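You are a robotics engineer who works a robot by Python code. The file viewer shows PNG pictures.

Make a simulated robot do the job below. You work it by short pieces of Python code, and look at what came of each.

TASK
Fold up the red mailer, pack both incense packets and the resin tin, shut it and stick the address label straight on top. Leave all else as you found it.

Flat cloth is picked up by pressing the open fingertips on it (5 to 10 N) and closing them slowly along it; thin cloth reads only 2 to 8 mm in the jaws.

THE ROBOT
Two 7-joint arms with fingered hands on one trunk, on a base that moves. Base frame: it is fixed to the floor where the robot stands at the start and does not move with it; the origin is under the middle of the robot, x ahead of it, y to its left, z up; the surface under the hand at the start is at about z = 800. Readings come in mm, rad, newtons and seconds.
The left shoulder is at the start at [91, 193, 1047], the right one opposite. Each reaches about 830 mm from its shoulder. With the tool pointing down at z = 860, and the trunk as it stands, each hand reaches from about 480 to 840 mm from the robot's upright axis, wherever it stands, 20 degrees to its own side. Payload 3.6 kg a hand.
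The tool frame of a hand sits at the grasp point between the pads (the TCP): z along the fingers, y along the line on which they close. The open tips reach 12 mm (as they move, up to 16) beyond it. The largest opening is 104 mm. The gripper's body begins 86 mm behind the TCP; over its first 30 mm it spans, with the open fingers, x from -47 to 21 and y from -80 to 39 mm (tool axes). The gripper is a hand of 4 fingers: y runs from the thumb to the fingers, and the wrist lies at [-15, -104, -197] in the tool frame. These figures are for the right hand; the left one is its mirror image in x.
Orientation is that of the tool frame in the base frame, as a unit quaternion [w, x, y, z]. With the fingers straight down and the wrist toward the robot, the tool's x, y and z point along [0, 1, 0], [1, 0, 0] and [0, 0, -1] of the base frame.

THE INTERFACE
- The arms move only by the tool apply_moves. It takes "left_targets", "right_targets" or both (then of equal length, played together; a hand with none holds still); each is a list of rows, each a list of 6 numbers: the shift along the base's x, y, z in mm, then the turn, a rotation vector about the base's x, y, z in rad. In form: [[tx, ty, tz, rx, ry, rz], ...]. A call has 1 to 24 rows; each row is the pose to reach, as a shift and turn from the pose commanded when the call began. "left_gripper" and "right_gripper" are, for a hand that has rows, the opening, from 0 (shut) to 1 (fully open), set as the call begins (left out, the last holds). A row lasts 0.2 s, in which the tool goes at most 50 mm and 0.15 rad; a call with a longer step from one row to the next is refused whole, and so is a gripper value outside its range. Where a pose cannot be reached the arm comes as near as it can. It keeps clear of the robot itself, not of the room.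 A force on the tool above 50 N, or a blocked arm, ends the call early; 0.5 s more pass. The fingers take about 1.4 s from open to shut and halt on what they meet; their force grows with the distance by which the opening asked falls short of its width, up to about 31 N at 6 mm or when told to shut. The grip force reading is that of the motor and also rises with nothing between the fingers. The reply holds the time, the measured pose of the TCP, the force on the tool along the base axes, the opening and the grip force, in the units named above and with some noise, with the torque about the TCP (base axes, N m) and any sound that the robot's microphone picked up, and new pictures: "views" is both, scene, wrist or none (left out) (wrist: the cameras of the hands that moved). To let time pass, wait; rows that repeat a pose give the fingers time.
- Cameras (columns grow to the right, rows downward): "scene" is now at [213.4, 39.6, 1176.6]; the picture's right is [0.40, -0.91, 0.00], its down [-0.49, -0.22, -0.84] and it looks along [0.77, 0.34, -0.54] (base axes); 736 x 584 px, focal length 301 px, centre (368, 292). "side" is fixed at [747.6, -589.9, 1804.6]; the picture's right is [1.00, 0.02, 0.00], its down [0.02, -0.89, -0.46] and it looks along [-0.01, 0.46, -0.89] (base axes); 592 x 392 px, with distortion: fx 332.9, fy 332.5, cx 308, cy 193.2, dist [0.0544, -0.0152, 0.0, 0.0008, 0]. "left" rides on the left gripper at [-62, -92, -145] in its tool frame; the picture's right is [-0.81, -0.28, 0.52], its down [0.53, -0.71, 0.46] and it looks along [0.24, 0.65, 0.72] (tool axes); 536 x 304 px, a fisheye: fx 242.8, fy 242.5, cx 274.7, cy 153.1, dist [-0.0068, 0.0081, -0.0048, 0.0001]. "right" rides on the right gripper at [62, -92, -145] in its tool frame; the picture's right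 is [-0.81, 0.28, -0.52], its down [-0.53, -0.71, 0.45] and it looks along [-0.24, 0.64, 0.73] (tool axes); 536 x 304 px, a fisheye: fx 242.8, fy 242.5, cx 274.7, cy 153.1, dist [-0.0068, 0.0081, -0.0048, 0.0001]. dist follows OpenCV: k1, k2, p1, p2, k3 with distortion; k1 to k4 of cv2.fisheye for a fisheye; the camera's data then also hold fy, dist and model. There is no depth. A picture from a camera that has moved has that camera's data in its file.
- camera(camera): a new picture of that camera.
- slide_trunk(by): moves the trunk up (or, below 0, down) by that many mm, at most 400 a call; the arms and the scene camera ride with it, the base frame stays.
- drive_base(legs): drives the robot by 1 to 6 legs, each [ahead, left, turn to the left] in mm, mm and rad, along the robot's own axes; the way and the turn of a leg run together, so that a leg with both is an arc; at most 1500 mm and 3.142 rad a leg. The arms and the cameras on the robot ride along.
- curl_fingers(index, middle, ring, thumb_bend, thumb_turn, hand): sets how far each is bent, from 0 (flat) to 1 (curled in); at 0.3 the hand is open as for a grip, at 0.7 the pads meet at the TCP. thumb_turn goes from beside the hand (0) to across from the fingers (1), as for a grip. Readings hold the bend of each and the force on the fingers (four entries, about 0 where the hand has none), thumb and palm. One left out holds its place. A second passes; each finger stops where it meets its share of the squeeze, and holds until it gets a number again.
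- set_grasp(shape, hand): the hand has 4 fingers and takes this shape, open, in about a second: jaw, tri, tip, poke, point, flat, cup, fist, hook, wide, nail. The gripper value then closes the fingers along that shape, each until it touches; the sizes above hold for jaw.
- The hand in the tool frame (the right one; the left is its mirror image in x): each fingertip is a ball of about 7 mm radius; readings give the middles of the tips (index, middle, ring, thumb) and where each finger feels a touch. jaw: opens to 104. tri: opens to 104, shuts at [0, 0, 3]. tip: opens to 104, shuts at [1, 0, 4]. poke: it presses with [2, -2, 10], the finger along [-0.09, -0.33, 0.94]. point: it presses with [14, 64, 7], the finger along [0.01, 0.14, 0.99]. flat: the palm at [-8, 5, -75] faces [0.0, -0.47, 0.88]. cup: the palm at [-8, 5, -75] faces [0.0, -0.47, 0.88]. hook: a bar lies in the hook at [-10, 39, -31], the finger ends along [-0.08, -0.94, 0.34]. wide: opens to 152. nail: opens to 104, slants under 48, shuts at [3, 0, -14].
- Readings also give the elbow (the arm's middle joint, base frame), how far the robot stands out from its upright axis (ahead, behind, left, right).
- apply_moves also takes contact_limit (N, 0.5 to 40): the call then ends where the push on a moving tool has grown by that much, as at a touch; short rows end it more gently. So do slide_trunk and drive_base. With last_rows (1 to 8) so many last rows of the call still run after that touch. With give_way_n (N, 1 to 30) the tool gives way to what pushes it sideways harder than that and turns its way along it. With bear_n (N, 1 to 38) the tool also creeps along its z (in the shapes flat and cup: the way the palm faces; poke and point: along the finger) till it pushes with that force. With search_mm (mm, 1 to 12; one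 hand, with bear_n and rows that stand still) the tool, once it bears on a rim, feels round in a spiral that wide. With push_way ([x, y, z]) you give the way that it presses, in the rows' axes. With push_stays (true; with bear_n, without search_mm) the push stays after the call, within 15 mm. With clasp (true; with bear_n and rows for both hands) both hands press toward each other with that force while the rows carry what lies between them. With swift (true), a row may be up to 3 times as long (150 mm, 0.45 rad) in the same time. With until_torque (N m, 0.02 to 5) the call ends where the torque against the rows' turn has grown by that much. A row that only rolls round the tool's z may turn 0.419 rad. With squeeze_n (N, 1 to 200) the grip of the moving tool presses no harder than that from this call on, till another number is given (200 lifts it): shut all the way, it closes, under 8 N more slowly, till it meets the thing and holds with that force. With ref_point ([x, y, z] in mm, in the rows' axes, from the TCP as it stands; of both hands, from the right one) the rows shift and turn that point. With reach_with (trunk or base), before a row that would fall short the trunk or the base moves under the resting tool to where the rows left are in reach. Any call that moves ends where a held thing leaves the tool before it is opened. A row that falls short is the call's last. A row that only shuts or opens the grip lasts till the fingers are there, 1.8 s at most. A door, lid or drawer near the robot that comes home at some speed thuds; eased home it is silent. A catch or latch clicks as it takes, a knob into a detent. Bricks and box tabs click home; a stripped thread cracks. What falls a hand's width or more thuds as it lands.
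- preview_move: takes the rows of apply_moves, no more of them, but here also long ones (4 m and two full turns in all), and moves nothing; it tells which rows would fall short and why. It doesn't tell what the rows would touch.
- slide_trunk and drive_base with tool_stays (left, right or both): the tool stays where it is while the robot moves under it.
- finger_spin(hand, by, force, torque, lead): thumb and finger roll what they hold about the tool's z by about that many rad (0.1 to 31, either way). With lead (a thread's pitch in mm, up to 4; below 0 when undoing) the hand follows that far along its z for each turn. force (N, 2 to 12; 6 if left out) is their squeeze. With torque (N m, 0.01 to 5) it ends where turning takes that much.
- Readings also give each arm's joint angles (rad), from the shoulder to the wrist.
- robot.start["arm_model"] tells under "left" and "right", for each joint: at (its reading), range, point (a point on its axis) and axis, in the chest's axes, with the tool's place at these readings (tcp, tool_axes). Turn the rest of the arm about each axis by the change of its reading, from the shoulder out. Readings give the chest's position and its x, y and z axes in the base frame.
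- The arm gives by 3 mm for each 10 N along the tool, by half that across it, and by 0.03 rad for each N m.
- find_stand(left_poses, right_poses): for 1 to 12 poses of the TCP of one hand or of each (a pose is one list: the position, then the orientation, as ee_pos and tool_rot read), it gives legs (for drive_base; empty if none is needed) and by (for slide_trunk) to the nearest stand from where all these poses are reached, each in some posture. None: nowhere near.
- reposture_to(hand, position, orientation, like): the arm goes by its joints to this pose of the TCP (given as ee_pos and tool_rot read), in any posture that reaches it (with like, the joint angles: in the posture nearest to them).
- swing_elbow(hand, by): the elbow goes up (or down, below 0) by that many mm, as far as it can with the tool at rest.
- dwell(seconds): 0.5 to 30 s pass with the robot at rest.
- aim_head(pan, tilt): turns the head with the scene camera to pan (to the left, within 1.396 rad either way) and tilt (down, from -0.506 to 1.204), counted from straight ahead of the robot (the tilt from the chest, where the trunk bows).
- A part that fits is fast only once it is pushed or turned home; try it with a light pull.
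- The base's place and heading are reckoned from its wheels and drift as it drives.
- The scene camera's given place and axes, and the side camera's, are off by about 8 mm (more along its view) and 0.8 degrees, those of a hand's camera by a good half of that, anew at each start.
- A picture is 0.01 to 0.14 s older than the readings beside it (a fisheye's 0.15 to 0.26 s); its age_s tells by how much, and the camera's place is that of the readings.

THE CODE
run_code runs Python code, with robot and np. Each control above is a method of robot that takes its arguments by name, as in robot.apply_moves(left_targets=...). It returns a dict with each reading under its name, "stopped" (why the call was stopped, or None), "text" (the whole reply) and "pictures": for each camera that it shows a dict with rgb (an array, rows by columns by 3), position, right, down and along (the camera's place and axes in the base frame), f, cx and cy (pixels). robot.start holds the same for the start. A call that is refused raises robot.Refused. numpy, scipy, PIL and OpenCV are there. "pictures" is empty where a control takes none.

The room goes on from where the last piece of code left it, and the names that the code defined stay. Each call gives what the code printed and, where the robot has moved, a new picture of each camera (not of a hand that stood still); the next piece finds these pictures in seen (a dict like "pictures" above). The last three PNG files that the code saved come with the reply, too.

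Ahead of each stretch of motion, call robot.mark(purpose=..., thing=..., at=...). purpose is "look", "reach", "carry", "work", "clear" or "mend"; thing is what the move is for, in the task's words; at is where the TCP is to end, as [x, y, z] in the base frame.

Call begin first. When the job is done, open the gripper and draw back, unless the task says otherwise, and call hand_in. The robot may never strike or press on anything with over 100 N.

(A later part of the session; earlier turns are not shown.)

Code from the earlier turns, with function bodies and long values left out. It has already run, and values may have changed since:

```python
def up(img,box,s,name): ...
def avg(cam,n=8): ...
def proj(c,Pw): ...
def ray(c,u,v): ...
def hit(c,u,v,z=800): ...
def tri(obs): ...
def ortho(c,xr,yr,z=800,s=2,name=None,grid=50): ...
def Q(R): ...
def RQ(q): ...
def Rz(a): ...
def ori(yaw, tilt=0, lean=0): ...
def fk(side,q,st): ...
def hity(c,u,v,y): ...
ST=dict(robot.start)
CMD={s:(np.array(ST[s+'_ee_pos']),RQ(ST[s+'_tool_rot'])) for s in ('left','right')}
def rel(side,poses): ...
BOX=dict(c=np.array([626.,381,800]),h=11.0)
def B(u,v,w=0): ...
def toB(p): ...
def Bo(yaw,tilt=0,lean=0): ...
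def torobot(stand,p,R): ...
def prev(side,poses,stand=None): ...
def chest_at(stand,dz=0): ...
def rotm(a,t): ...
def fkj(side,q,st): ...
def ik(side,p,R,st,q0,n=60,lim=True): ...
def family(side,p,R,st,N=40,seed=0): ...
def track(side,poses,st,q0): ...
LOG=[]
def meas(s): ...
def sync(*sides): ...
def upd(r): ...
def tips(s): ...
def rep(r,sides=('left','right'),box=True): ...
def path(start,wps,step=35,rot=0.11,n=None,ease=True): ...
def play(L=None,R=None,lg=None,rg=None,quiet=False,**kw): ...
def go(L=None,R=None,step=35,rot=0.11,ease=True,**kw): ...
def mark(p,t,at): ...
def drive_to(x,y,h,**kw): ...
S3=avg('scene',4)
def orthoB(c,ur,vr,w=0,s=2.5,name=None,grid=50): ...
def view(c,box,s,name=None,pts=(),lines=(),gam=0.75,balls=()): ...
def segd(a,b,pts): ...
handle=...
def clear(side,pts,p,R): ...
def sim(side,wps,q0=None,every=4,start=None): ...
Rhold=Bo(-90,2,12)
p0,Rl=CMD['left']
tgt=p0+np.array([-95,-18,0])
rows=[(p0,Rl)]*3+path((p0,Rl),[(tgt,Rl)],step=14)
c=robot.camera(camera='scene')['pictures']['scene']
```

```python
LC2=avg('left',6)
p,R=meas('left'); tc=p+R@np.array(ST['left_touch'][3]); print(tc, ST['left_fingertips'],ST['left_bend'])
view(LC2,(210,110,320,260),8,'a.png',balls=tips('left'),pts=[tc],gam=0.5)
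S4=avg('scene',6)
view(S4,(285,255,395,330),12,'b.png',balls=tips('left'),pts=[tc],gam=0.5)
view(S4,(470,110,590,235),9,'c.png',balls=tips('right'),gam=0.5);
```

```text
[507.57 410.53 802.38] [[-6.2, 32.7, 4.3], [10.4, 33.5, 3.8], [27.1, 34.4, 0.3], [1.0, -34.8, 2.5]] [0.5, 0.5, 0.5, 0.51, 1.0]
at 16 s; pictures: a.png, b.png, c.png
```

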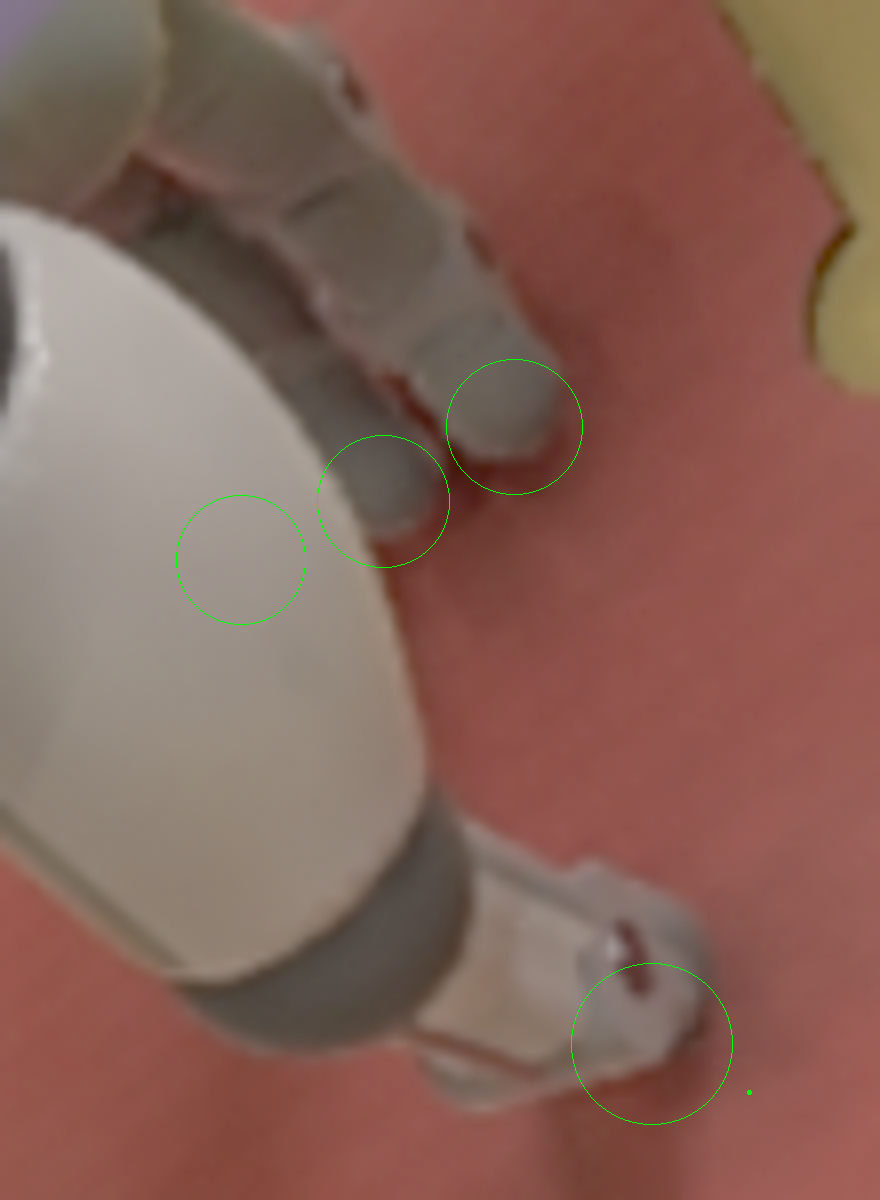

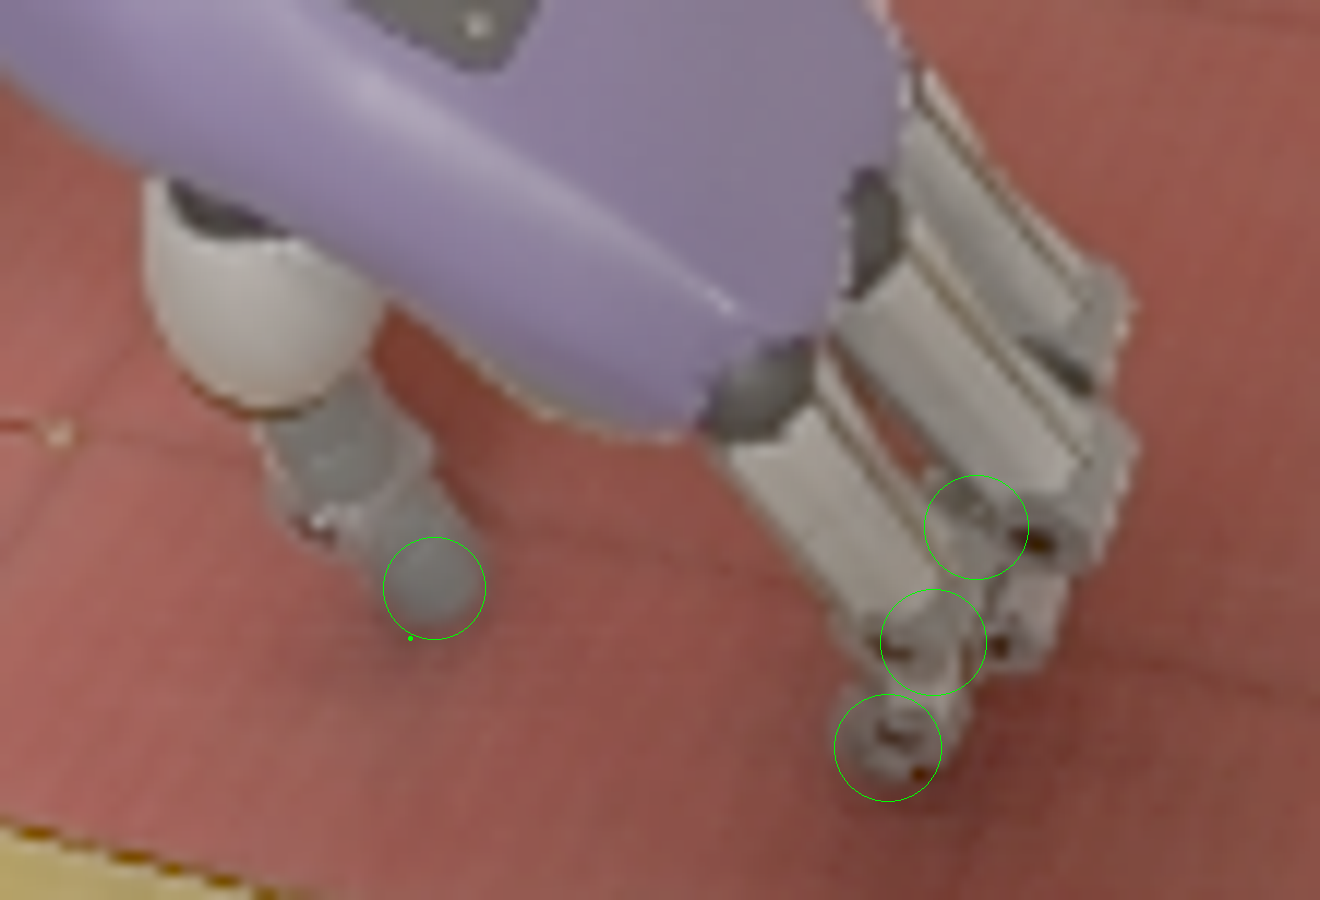

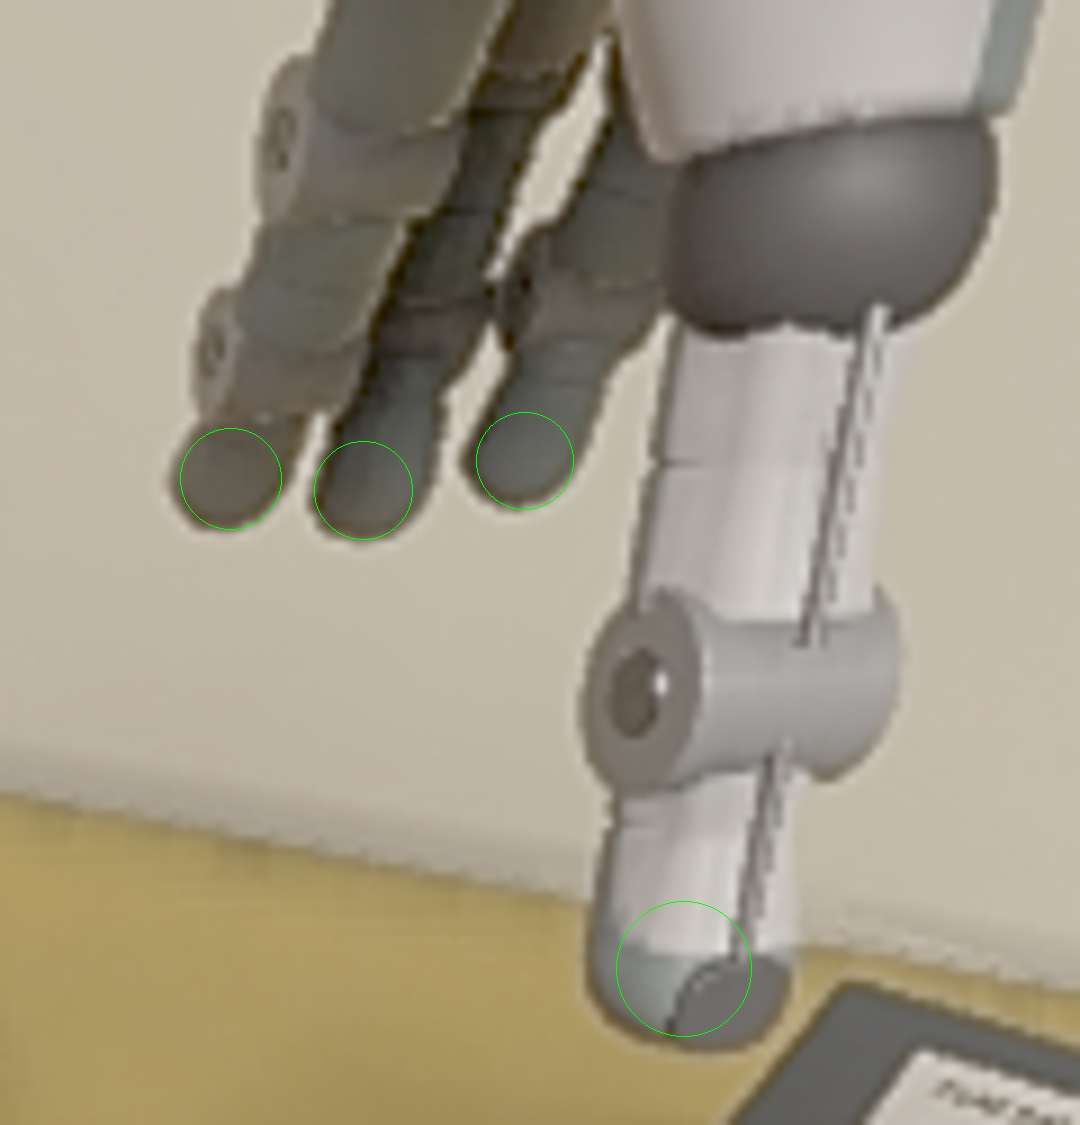

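```python
from scipy.optimize import minimize
from scipy.ndimage import map_coordinates, gaussian_filter
half=[(-147,10),(-147,114),(-144,114),(-142,158),(-129,184),(-78,184),(-77,190),(-72,191),(-70.5,266),(69.5,266),(71,191),(77,190),(78,184),(129,184),(142,158),(145,114),(148,110),(160,133),(182,153),(210,168),(263,168),(285,106),(293,101),(340,101),(354,90),(356,80)]
OUT=np.array(half+[(u,-v) for u,v in half[::-1]],float)
def redness(c):
    a=c['rgb'].astype(float); return gaussian_filter((a[...,0]-a[...,1])/(a[...,0]+a[...,1]+8),0.6)
def fitbox(c,edges,x0,z=802,show=None):
    Rm=np.clip((redness(c)-0.13)/0.27,0,1); pts=[];nr=[]
    for a,b in edges:
        a=np.array(a,float);b=np.array(b,float);L=np.linalg.norm(b-a)
        if L<15: continue
        t=(b-a)/L
        for s in np.arange(4,L-3,3): pts.append(a+t*s); nr.append([t[1],-t[0]])
    pts=np.array(pts);nr=np.array(nr)
    def val(x,d):
        o=[]
        for sg in(1,-1):
            q=pts+sg*d*nr; Pw=np.c_[q,np.zeros(len(q))]@Rz(x[2]).T+[x[0],x[1],z]; uv=proj(c,Pw)
            o.append(map_coordinates(Rm,[uv[:,1],uv[:,0]],order=1))
        return -np.abs(o[0]-o[1]).mean()
    x=np.array(x0,float)
    for d in (8,4,2): x=minimize(val,x,args=(d,),method='Nelder-Mead',options=dict(initial_simplex=x+np.vstack([np.zeros(3),np.diag([3,3,1])]),xatol=0.02,fatol=1e-5)).x
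    return x,val(x,2)
E=[(OUT[i],OUT[(i+1)%len(OUT)]) for i in range(len(OUT))]
print(fitbox(S3,E,(627,382,10.8)))
x,v=fitbox(S4,E,(616,383,12)); print(x,v)
BOX['c']=np.array([x[0],x[1],802.]);BOX['h']=x[2]
Rhold=Bo(-75,-1.5,1)
wp=[(CMD['left'][0]+[12,4,14],CMD['left'][1]),(B(-25,45,30),Rhold),(B(-18,47,18),Rhold)]
sim('left',wp+[(B(-18,47,12)+[-85,-18,0],Rhold)],every=2)
```

```text
(array([624.38, 381.77,  10.59]), np.float64(-0.5181662310150763))
[615.7  381.9   12.24] -0.5164650990345239
0 True [ 1.63  0.49 -0.75  1.53  1.53 -1.53 -1.12] el [214. 513. 914.] {'card': 547, 'handle': 52, 'block': 299, 'wall': 37, 'table': 60}
2 True [ 1.73  0.41 -0.78  1.29  1.49 -1.56 -1.06] el [242. 501. 935.] {'card': 567, 'handle': 52, 'block': 295, 'wall': 50, 'table': 64}
4 True [ 1.82  0.31 -0.81  0.98  1.45 -1.55 -1.07] el [272. 482. 956.] {'card': 593, 'handle': 59, 'block': 298, 'wall': 53, 'table': 53}
6 True [ 1.7   0.45 -0.79  1.3   1.47 -1.56 -0.93] el [231. 508. 929.] {'card': 586, 'handle': 50, 'block': 312, 'wall': 43, 'table': 49}
7 True [ 1.62  0.55 -0.76  1.53  1.49 -1.56 -0.83] el [197. 524. 915.] {'card': 579, 'handle': 33, 'block': 326, 'wall': 24, 'table': 48}
at 16 s; pictures: none, as the robot has not moved
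```

```python
mark('mend','red mailer base',B(-18,47,11))
r=go(L=wp,lg=1.0,step=24,rot=0.08)
r=play(L=[CMD['left']]*3,bear_n=8,push_way=[0,0,-1],push_stays=True)
print(tips('left'))
```

```text
>> left joints allow a turn about the tool's z of: [0.349, -3.316]
 left: t=17.9 p=[588.7 424.  814.9] box=[-17.5  46.9  12.9] err=[ 0.6 -0.  -5.1] 0.013 F=[-0.6, 0.5, 0.4] gap=101.9 g=0.0 ff=[0.0, 0.5, 0.0, 0.0, 0.0, 0.0]
     q=[1.82, 0.297, -0.801, 0.96, 1.445, -1.557, -1.077] elbow=[270.9, 479.8, 955.4]
     left_touch [None, [6.9, 61.6, 12.2], None, None]
  >> left joints allow a turn about the tool's z of: [0.349, -3.316]
 left: t=18.6 p=[588.4 424.  815.1] box=[-17.8  46.9  13.1] err=[0. 0. 0.] 0.000 F=[-1.0, 0.6, 7.0] gap=101.4 g=0.0 ff=[0.0, 6.9, 0.0, 0.0, 0.0, 0.1]
     q=[1.812, 0.302, -0.794, 0.965, 1.449, -1.548, -1.084] elbow=[273.2, 482.3, 951.0]
     left_mean force [-0.86, 0.52, 4.67]
     left_still pressing with 8
     left_touch [None, [8.3, 62.0, 11.3], None, None]
[[610.56 369.27 811.38]
 [625.69 376.37 811.55]
 [640.21 384.16 813.42]
 [560.6  477.51 815.17]]
at 19 s; pictures: scene, left, side
```

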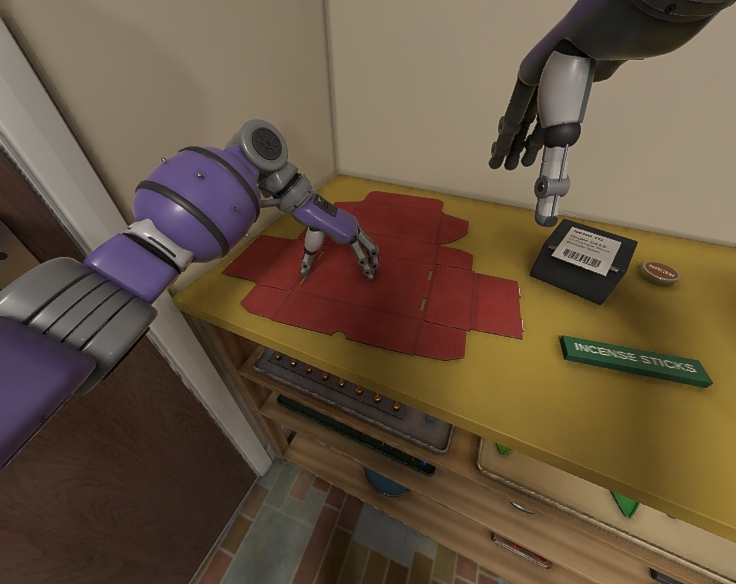

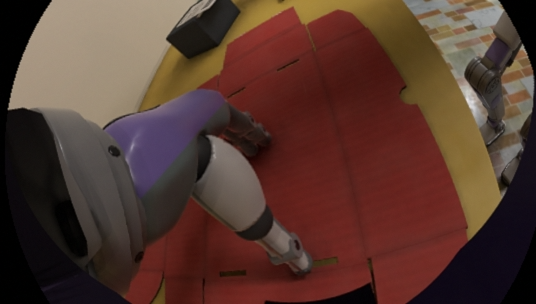

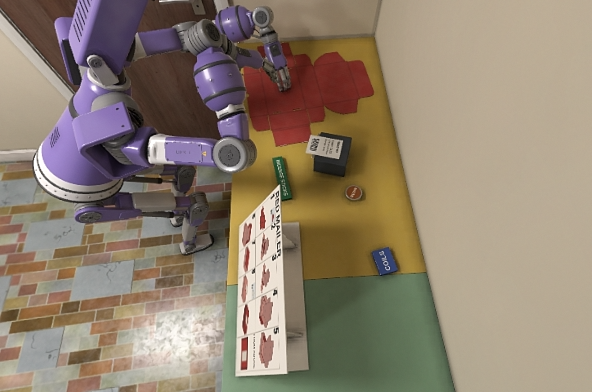

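```python
rr=robot.camera(camera='scene'); print(rr['text'][:300])
p0,Rl=CMD['left']; tgt=p0+np.array([-85,-18,0])
mark('carry','red mailer',tgt)
r=play(L=path((p0,Rl),[(p0+np.array([-85,-18,0])*0.3,Rl)],step=9,ease=False),bear_n=8,push_way=[0,0,-1],push_stays=True)
c=robot.camera(camera='scene')['pictures']['scene']
print(fitbox(c,E,(603,379,12)), fitbox(c,E,(614,382,12)),ST['left_fingertips'])
```

```text
taken
  >> left joints allow a turn about the tool's z of: [0.698, -3.665]
 left: t=19.7 p=[564.9 420.1 813.6] box=[-41.5  48.1  11.6] err=[0. 0. 0.] 0.000 F=[3.2, 1.1, 7.3] gap=101.9 g=0.0 ff=[0.0, 7.8, 0.0, 0.0, 0.1, 0.0]
     q=[1.737, 0.384, -0.773, 1.164, 1.456, -1.548, -0.991] elbow=[248.8, 497.0, 934.7]
     left_still pressing with 8
     left_touch [None, [8.3, 66.0, 11.3], None, None]
(array([615.94, 381.94,  12.21]), np.float64(-0.526729371478165)) (array([615.94, 381.96,  12.21]), np.float64(-0.5267293243546706)) [[-5.7, 58.8, 3.2], [12.1, 63.3, 3.3], [27.5, 59.3, 1.5], [0.1, -60.3, 0.4]]
at 20 s; pictures: scene, left, side
```

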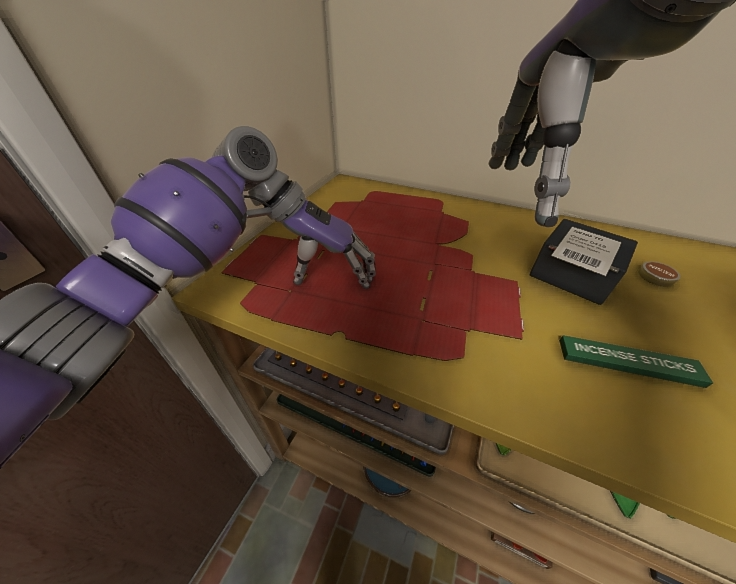

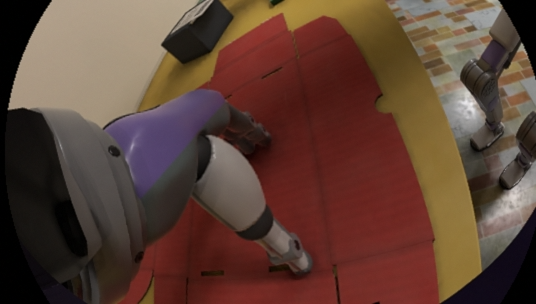

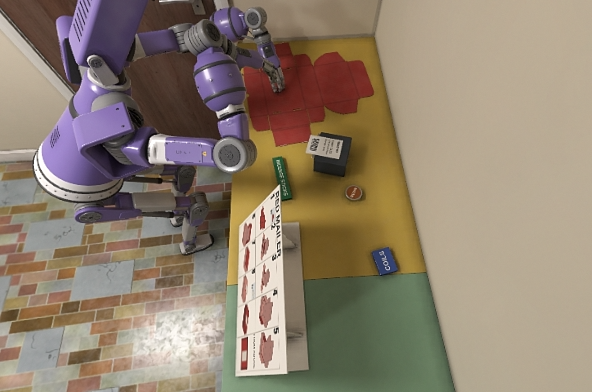

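```python
BOX['c']=np.array([615.9,381.9,802.]);BOX['h']=12.2
hov=(B(-150,-85,110),Bo(25,10))
F=[f for f in family('right',*hov,ST,80) if f[0][5]<0 and f[0][0]>0]; F.sort(key=lambda a:a[1][3][2])
for q,pts in F: print(q,pts[3].round(0))
qt=min(F,key=lambda f:abs(f[1][3][2]-1030))[0]; q0=np.array(ST['right_joint angles'])
for s in np.linspace(0,1,11):
    p,R,pts,J=fkj('right',q0+(qt-q0)*s,ST); print(round(s,1),p.round(0),pts[5].round(0),round(segd(CMD['right'][0],hov[0],p[None])))
print(fkj('left',ST['left_joint angles'],ST)[2].round(0), seen['scene']['position'])
```

```text
[ 1.69  0.41 -0.91  2.36  0.59 -2.01  1.1 ] [513. -27. 920.]
[ 1.69  0.41 -0.91  2.36  0.59 -2.    1.11] [514. -28. 922.]
[ 1.71  0.43 -0.93  2.36  0.61 -1.99  1.13] [516. -30. 927.]
[ 1.72  0.43 -0.94  2.36  0.62 -1.98  1.14] [518. -32. 930.]
[ 1.74  0.44 -0.95  2.36  0.63 -1.97  1.16] [519. -34. 933.]
[ 1.74  0.44 -0.96  2.36  0.63 -1.97  1.16] [519. -34. 934.]
[ 1.74  0.44 -0.96  2.36  0.63 -1.97  1.16] [519. -34. 934.]
[ 1.78  0.47 -1.    2.36  0.66 -1.95  1.2 ] [524. -39. 945.]
[ 1.8   0.48 -1.02  2.36  0.67 -1.93  1.22] [526. -42. 951.]
[ 1.86  0.51 -1.07  2.36  0.71 -1.89  1.27] [531. -48. 966.]
[ 1.93  0.54 -1.15  2.36  0.75 -1.84  1.33] [535. -54. 986.]
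[ 2.03  0.58 -1.25  2.36  0.8  -1.77  1.4 ] [ 540.  -62. 1013.]
[ 2.18  0.61 -1.4   2.36  0.86 -1.67  1.49] [ 541.  -70. 1049.]
[ 2.5   0.61 -1.71  2.36  0.95 -1.45  1.66] [ 531.  -76. 1126.]
[ 2.7   0.57 -1.91  2.36  0.99 -1.3   1.77] [ 514.  -73. 1173.]
[ 2.71  0.56 -1.93  2.36  0.99 -1.29  1.78] [ 513.  -73. 1177.]
[ 2.97  0.45 -2.18  2.36  1.02 -1.06  1.93] [ 475.  -58. 1239.]
0.0 [ 552.  180. 1043.] [ 467.  118. 1240.] 2
0.1 [ 465.  255. 1041.] [ 461.  128. 1225.] 89
0.2 [ 370.  297. 1076.] [ 455.  137. 1209.] 193
0.3 [ 308.  313. 1143.] [ 448.  145. 1193.] 284
0.4 [ 299.  322. 1213.] [ 440.  152. 1177.] 335
0.5 [ 339.  339. 1255.] [ 433.  158. 1162.] 340
0.6 [ 403.  362. 1246.] [ 424.  163. 1146.] 311
0.7 [ 461.  379. 1186.] [ 415.  167. 1131.] 260
0.8 [ 495.  374. 1093.] [ 406.  170. 1116.] 191
0.9 [501. 337. 993.] [ 397.  172. 1102.] 102
1.0 [487. 267. 912.] [ 387.  172. 1088.] 0
[[  81.  221. 1047.]
 [  49.  281. 1047.]
 [ 102.  349. 1009.]
 [ 248.  496.  935.]
 [ 341.  519.  949.]
 [ 527.  517. 1012.]
 [ 543.  488.  968.]] [ 246.4  170.2 1159.6]
at 20 s; pictures: none, as the robot has not moved
```

```python
mark('work','hold the mailer base down',B(-14,50,12))
pl=B(-14,50,0); pl[2]=CMD['left'][0][2]
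r=play(L=path(CMD['left'],[(pl,Bo(-82,0.5,1))],step=12,rot=0.06),bear_n=9,push_way=[0,0,-1],push_stays=True)
mark('reach','front wall of the mailer',B(-150,-85,12))
r=upd(robot.set_grasp(shape='nail',hand='right'))
hov=(B(-160,-92,60),Bo(20,10))
sim('right',[hov],every=3)
print(prev('right',[hov]))
r=go(R=[hov],rg=0.35)
print(ST['right_fingertips'],ST['right_bend'])
```

```text
>> left joints allow a turn about the tool's z of: [0.175, -3.491]
 left: t=20.8 p=[588.8 424.7 813.6] box=[-17.4  47.6  11.6] err=[0. 0. 0.] 0.000 F=[-4.0, -2.0, 9.2] gap=100.9 g=0.2 ff=[0.0, 9.0, 0.0, 0.0, 0.1, 0.1]
     q=[1.855, 0.25, -0.791, 0.812, 1.484, -1.616, -1.29] elbow=[285.0, 469.3, 964.6]
     left_still pressing with 9
     left_touch [None, [7.4, 57.7, 12.3], None, None]
0 True [ 2.16  0.69 -0.89  2.13 -1.94  1.98 -1.97] el [ 537. -102. 1057.] {'card': 64, 'handle': 454, 'block': 206, 'wall': 438, 'table': 182}
3 True [ 1.99  0.64 -1.06  2.34 -2.21  1.9  -1.79] el [ 537.  -84. 1008.] {'card': 66, 'handle': 400, 'block': 169, 'wall': 400, 'table': 133}
6 True [ 1.86  0.55 -1.29  2.4  -2.54  1.86 -1.68] el [529. -58. 964.] {'card': 83, 'handle': 366, 'block': 145, 'wall': 369, 'table': 85}
every row is in reach
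right fingertips at the last pose, as now bent (base frame): [[526.0, 288.0, 869.0], [473.0, 244.0, 907.0], [478.0, 228.0, 912.0], [429.0, 227.0, 850.0]]
  >> right joints allow a turn about the tool's z of: [4.887, -1.047]
 right: t=24.4 p=[477.4 257.  861.4] box=[-161.8  -92.8   59.4] err=[-1.6 -1.2 -0.6] 0.007 F=[-0.7, 0.1, 0.1] gap=36.4 g=0.1 ff=[0.1, 0.0, 0.1, 0.0, 0.1, 0.0]
     q=[2.075, 0.578, -1.489, 2.4, -2.442, 1.754, -1.518] elbow=[539.2, -61.1, 1017.2]
[[2.6, 24.9, -13.9], [-8.4, -3.8, -46.8], [-24.7, -6.4, -54.8], [1.0, -25.7, -15.6]] [0.67, 0.93, 0.95, 0.47, 1.0]
at 24 s; pictures: scene, right, left, side
```

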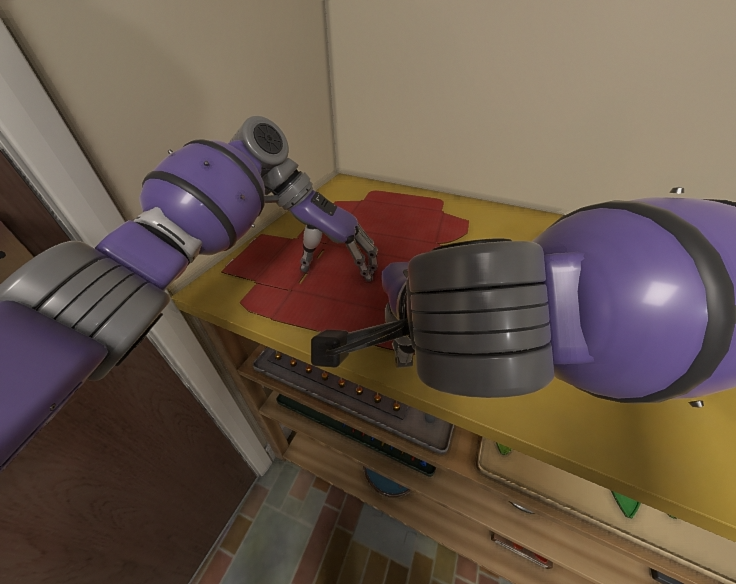

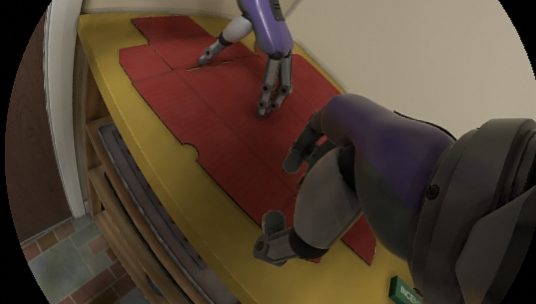

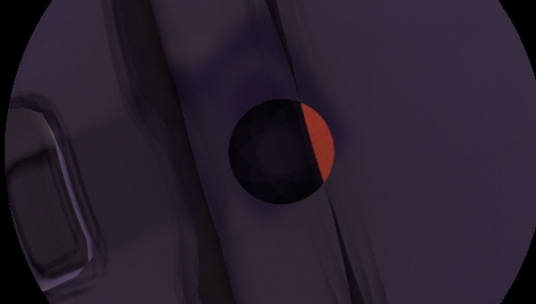

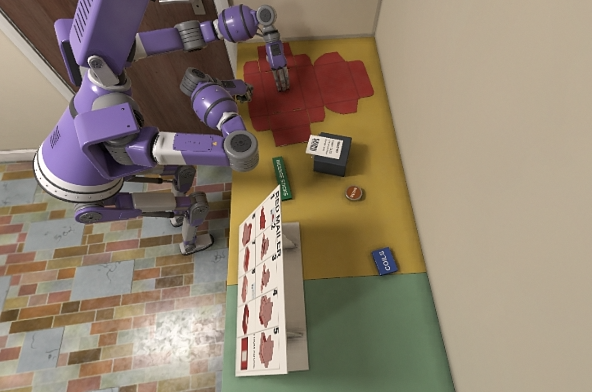

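```python
RC3=avg('right',6)
def outline(w=0): return [[B(u,v,w) for u,v in np.vstack([OUT,OUT[:1]])]]
view(RC3,(230,130,350,280),8,'a.png',balls=tips('right'),lines=outline(),gam=0.5)
view(RC3,(80,0,400,300),4,'b.png',balls=tips('left'),lines=outline(),gam=0.7)
p,R=meas('right')
def hit_tool_x(c,u,v,x,s='right'):
    p,R=meas(s); o=R.T@(c['position']-p); d=R.T@ray(c,u,v); return o+d*(x-o[0])/d[0]
for x in (0,5,10): print(hit_tool_x(RC3,261,246,x))
print(toB(tips('right')[3]),toB(tips('right')[0]))
```

```text
[  0.   -39.54  -3.8 ]
[  5.   -43.69 -15.25]
[ 10.   -47.85 -26.71]
[-188.47 -101.25   70.39] [-141.79  -82.85   77.33]
at 24 s; pictures: a.png, b.png
```

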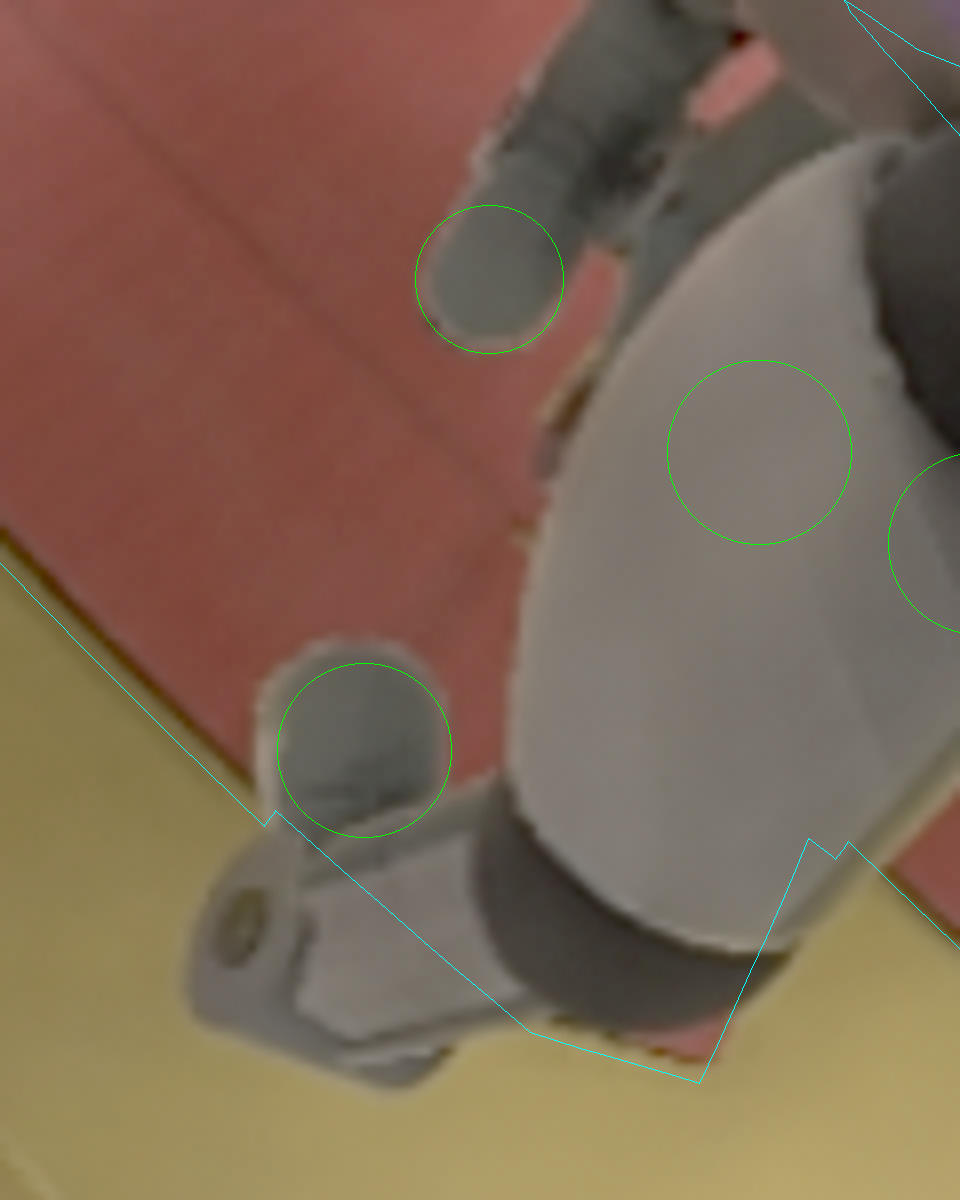

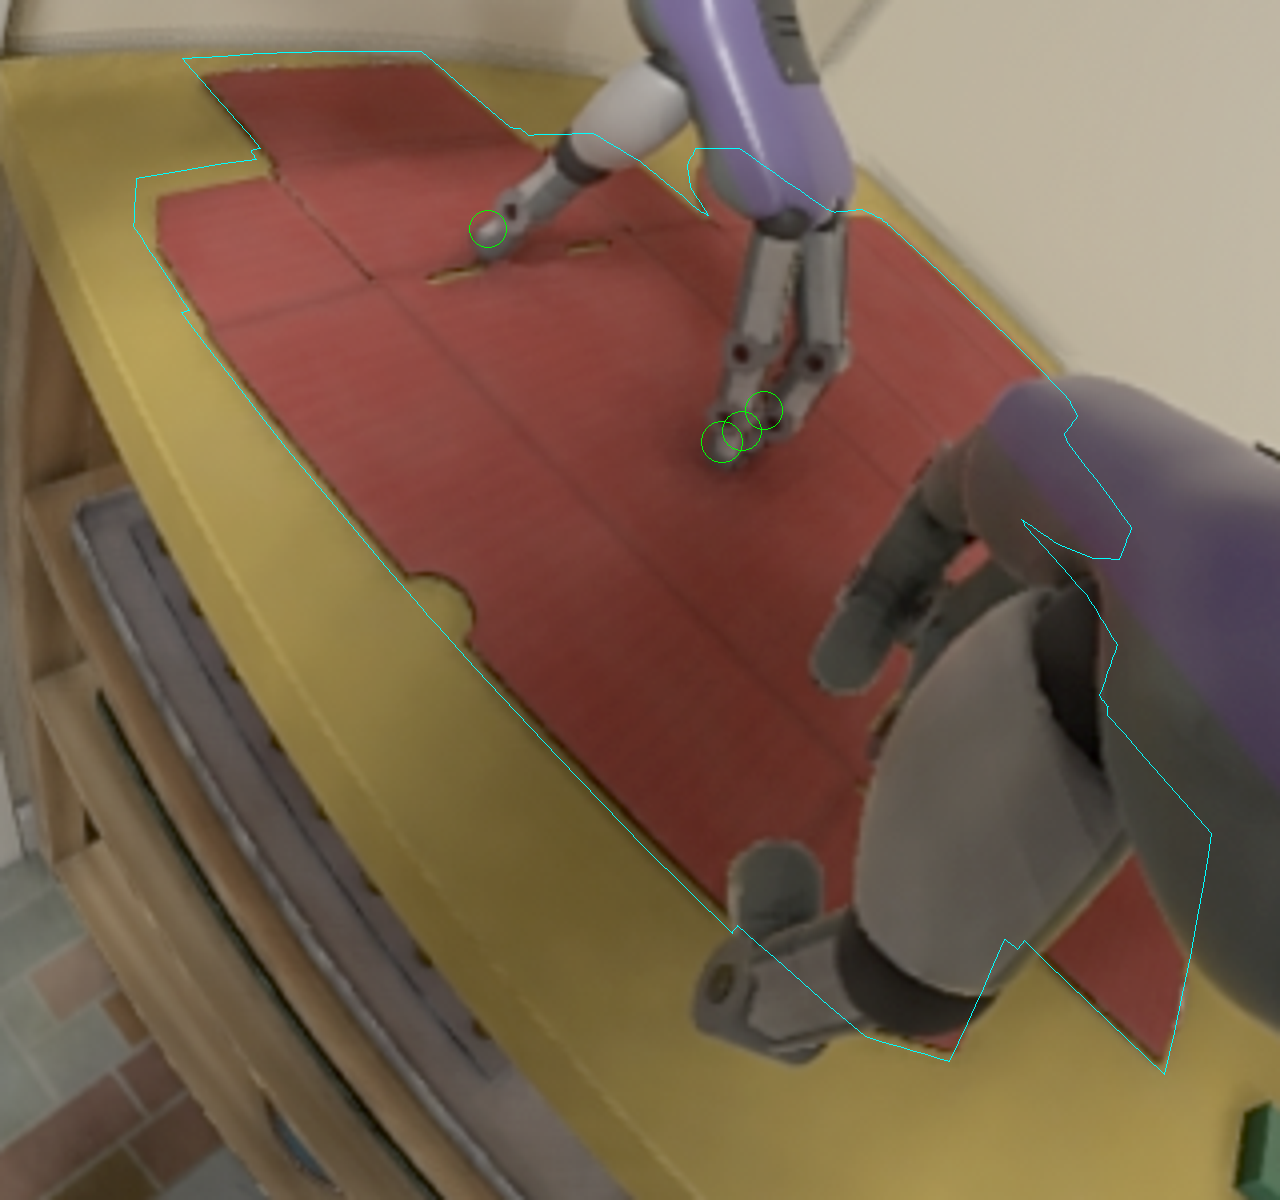

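```python
def tipose(s,i,P_,R): return (np.asarray(P_)-R@np.array(ST[s+'_fingertips'][i]),R)
Rs=Bo(12,8)
mark('reach','front wall of the mailer',tipose('right',3,B(-162,-88,6),Rs)[0])
r=go(R=[tipose('right',3,B(-166,-88,18),Rs)],step=25,quiet=True)
r=play(R=path(CMD['right'],[tipose('right',3,B(-162,-88,0),Rs)],step=4,ease=False),contact_limit=2.5)
print(toB(tips('right')[3]),toB(tips('right')[0]))
def touches(s):
    p,R=meas(s); return [None if t is None else toB(p+R@np.array(t)).round(1) for t in (ST.get(s+'_touch') or [])] if s+'_touch' in LOG[-1] else None
print(touches('right'))
c=avg('right',4); view(c,(200,130,350,280),7,'a.png',balls=tips('right'),lines=outline(),gam=0.5);
```

```text
>> right joints allow a turn about the tool's z of: [4.887, -1.222]
  >> stopped in row 5 (right hand): the force on the tool changed by as much as was asked; the commanded pose now lies on the row's line, as far along as the tool got
  STOPPED stopped in row 5 (right hand): the force on the tool changed by as much as was asked; the commanded pose now lies on the row's line, as far along as the tool got
 right: t=27.0 p=[499.6 271.2 796.6] box=[-137.1  -83.6   -5.4] err=[0. 0. 0.] 0.000 F=[-0.2, -0.9, 0.6] gap=36.4 g=0.1 ff=[0.1, 0.0, 0.0, 0.1, 0.2, 0.0]
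     q=[2.016, 0.513, -1.655, 2.236, -2.566, 1.7, -1.386] elbow=[535.3, -41.2, 996.2]
[-164.29  -88.44    6.45] [-115.19  -76.89   11.86]
None
at 27 s; pictures: scene, right, side, a.png
```

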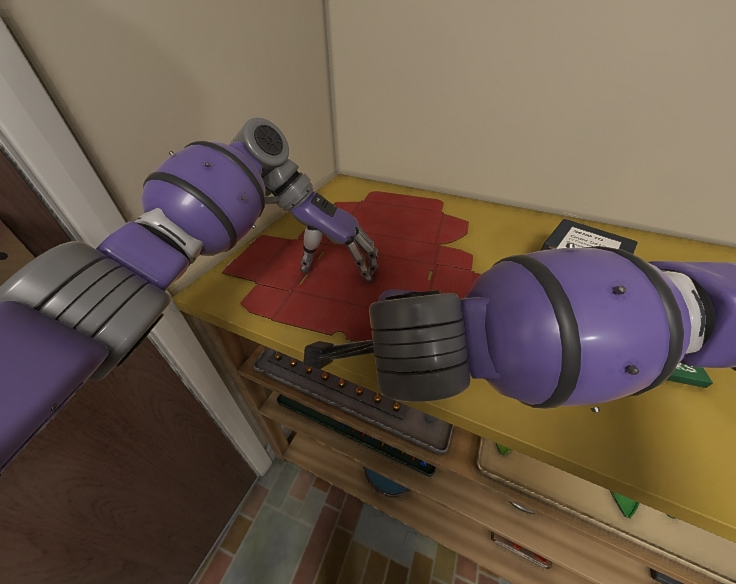

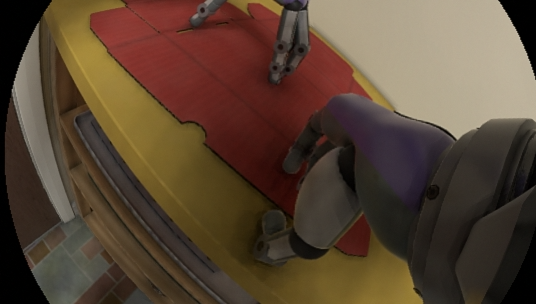

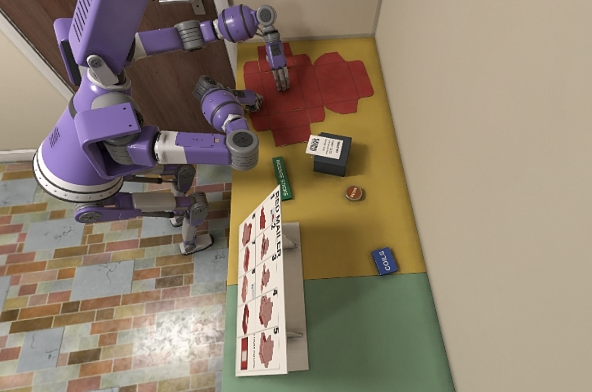

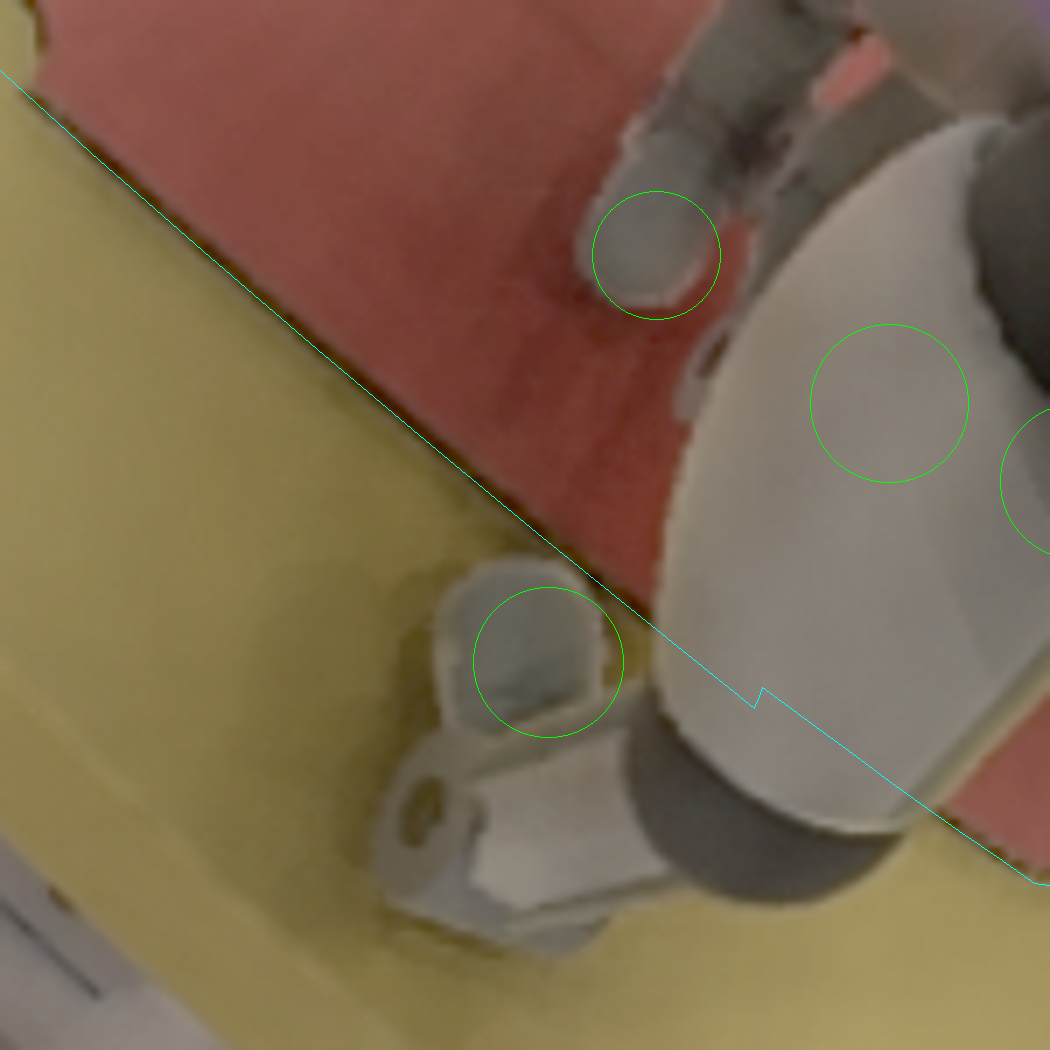

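```python
def dB(u,v=0,w=0): return Rz(BOX['h'])@np.array([u,v,w],float)
def fB(s): return (Rz(-BOX['h'])@np.array(ST[s+'_contact_force'])).round(1)
p0,Rr=CMD['right']
mark('work','front wall of the mailer',p0+dB(17))
r=play(R=[(p0+dB(d),Rr) for d in (0,3,6,9,12,14,16,17,17,17)],bear_n=2.5,push_way=[0,0,-1])
print(toB(tips('right')[3]),touches('right'),fB('right'),ST['right_fingertips'])
c=avg('right',4); view(c,(200,130,350,280),7,'a.png',balls=tips('right'),lines=outline(),gam=0.5);
```

```text
>> right joints allow a turn about the tool's z of: [4.887, -1.222]
 right: t=29.5 p=[514.4 275.6 796.4] box=[-121.7  -82.4   -5.6] err=[0. 0. 0.] 0.000 F=[-5.4, -1.9, 1.8] gap=37.5 g=0.0 ff=[0.0, 0.0, 0.0, 0.0, 6.5, 0.0]
     q=[2.023, 0.532, -1.649, 2.196, -2.559, 1.651, -1.424] elbow=[536.1, -46.4, 996.3]
     right_mean force [-4.55, -2.14, 2.58]
     right_touch [None, None, None, [-2.0, -24.8, -6.6]]
[-150.14  -86.6     5.43] [None, None, None, array([-146.2,  -89.7,   -2.5])] [-5.7 -0.7  1.8] [[2.0, 25.0, -13.9], [-8.4, -3.8, -46.8], [-24.7, -6.4, -54.8], [1.9, -26.9, -14.9]]
at 29 s; pictures: scene, right, side, a.png
```

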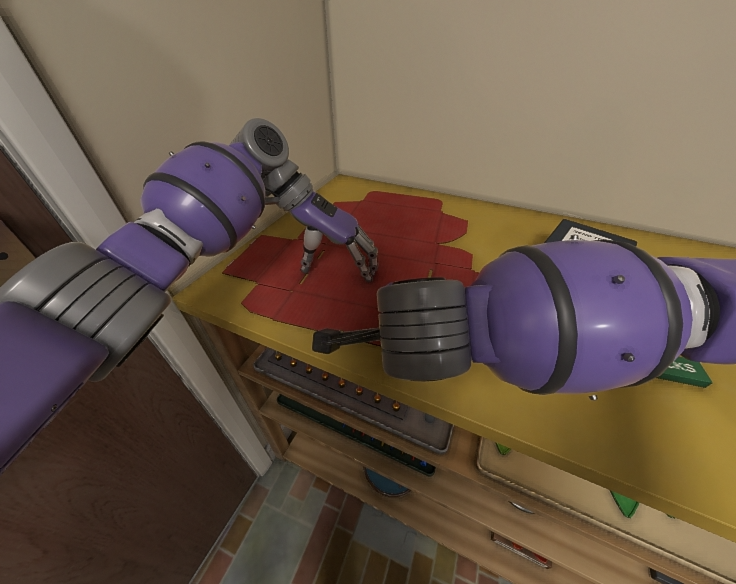

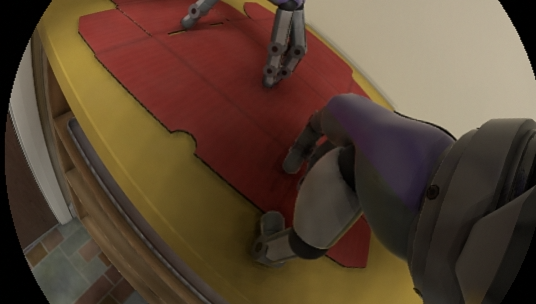

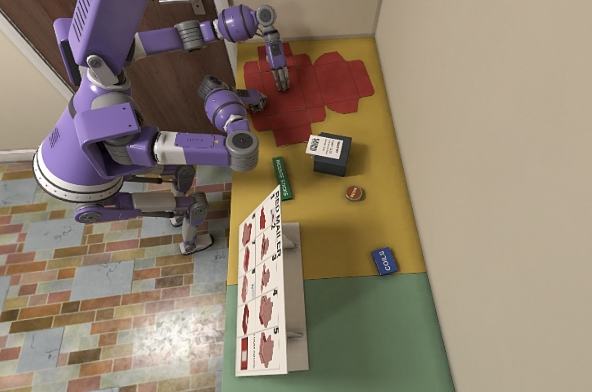

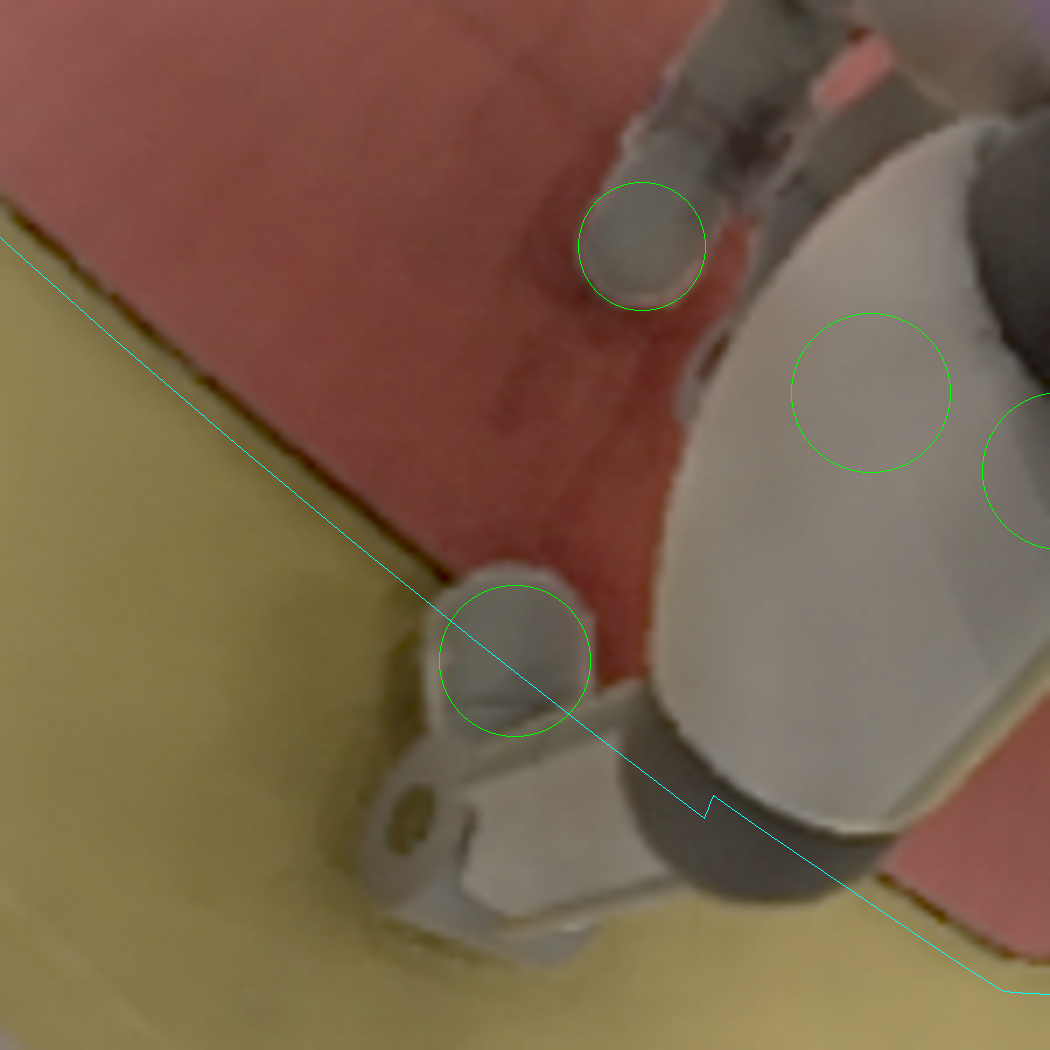

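```python
p0,Rr=CMD['right']
def arc(th,r=72): th=np.radians(th); return dB(r*(1-np.cos(th)),0,r*np.sin(th))
r=play(R=[(p0+arc(t),Rr) for t in (2,4,6,9,12,15,15,15)])
print(toB(tips('right')[3]),touches('right'),fB('right'),ST['right_fingertips'])
c=avg('right',4); view(c,(80,0,400,300),4,'a.png',balls=tips('right'),lines=outline(),gam=0.6);
```

```text
>> right joints allow a turn about the tool's z of: [4.887, -1.222]
 right: t=31.6 p=[518.7 275.  815.9] box=[-117.6  -83.9   13.9] err=[ 1.9 -1.1  0.9] 0.004 F=[-0.3, 0.0, 0.7] gap=36.7 g=0.1 ff=[0.1, 0.1, 0.0, 0.0, 0.0, 0.0]
     q=[2.054, 0.536, -1.618, 2.199, -2.513, 1.663, -1.442] elbow=[539.2, -49.7, 1007.7]
     right_mean force [-0.1, 0.09, 0.21]
[-145.63  -87.7    24.48] None [-0.3  0.1  0.7] [[2.0, 25.0, -13.9], [-8.4, -3.8, -46.8], [-24.7, -6.4, -54.8], [2.2, -26.4, -14.5]]
at 32 s; pictures: scene, right, side, a.png
```

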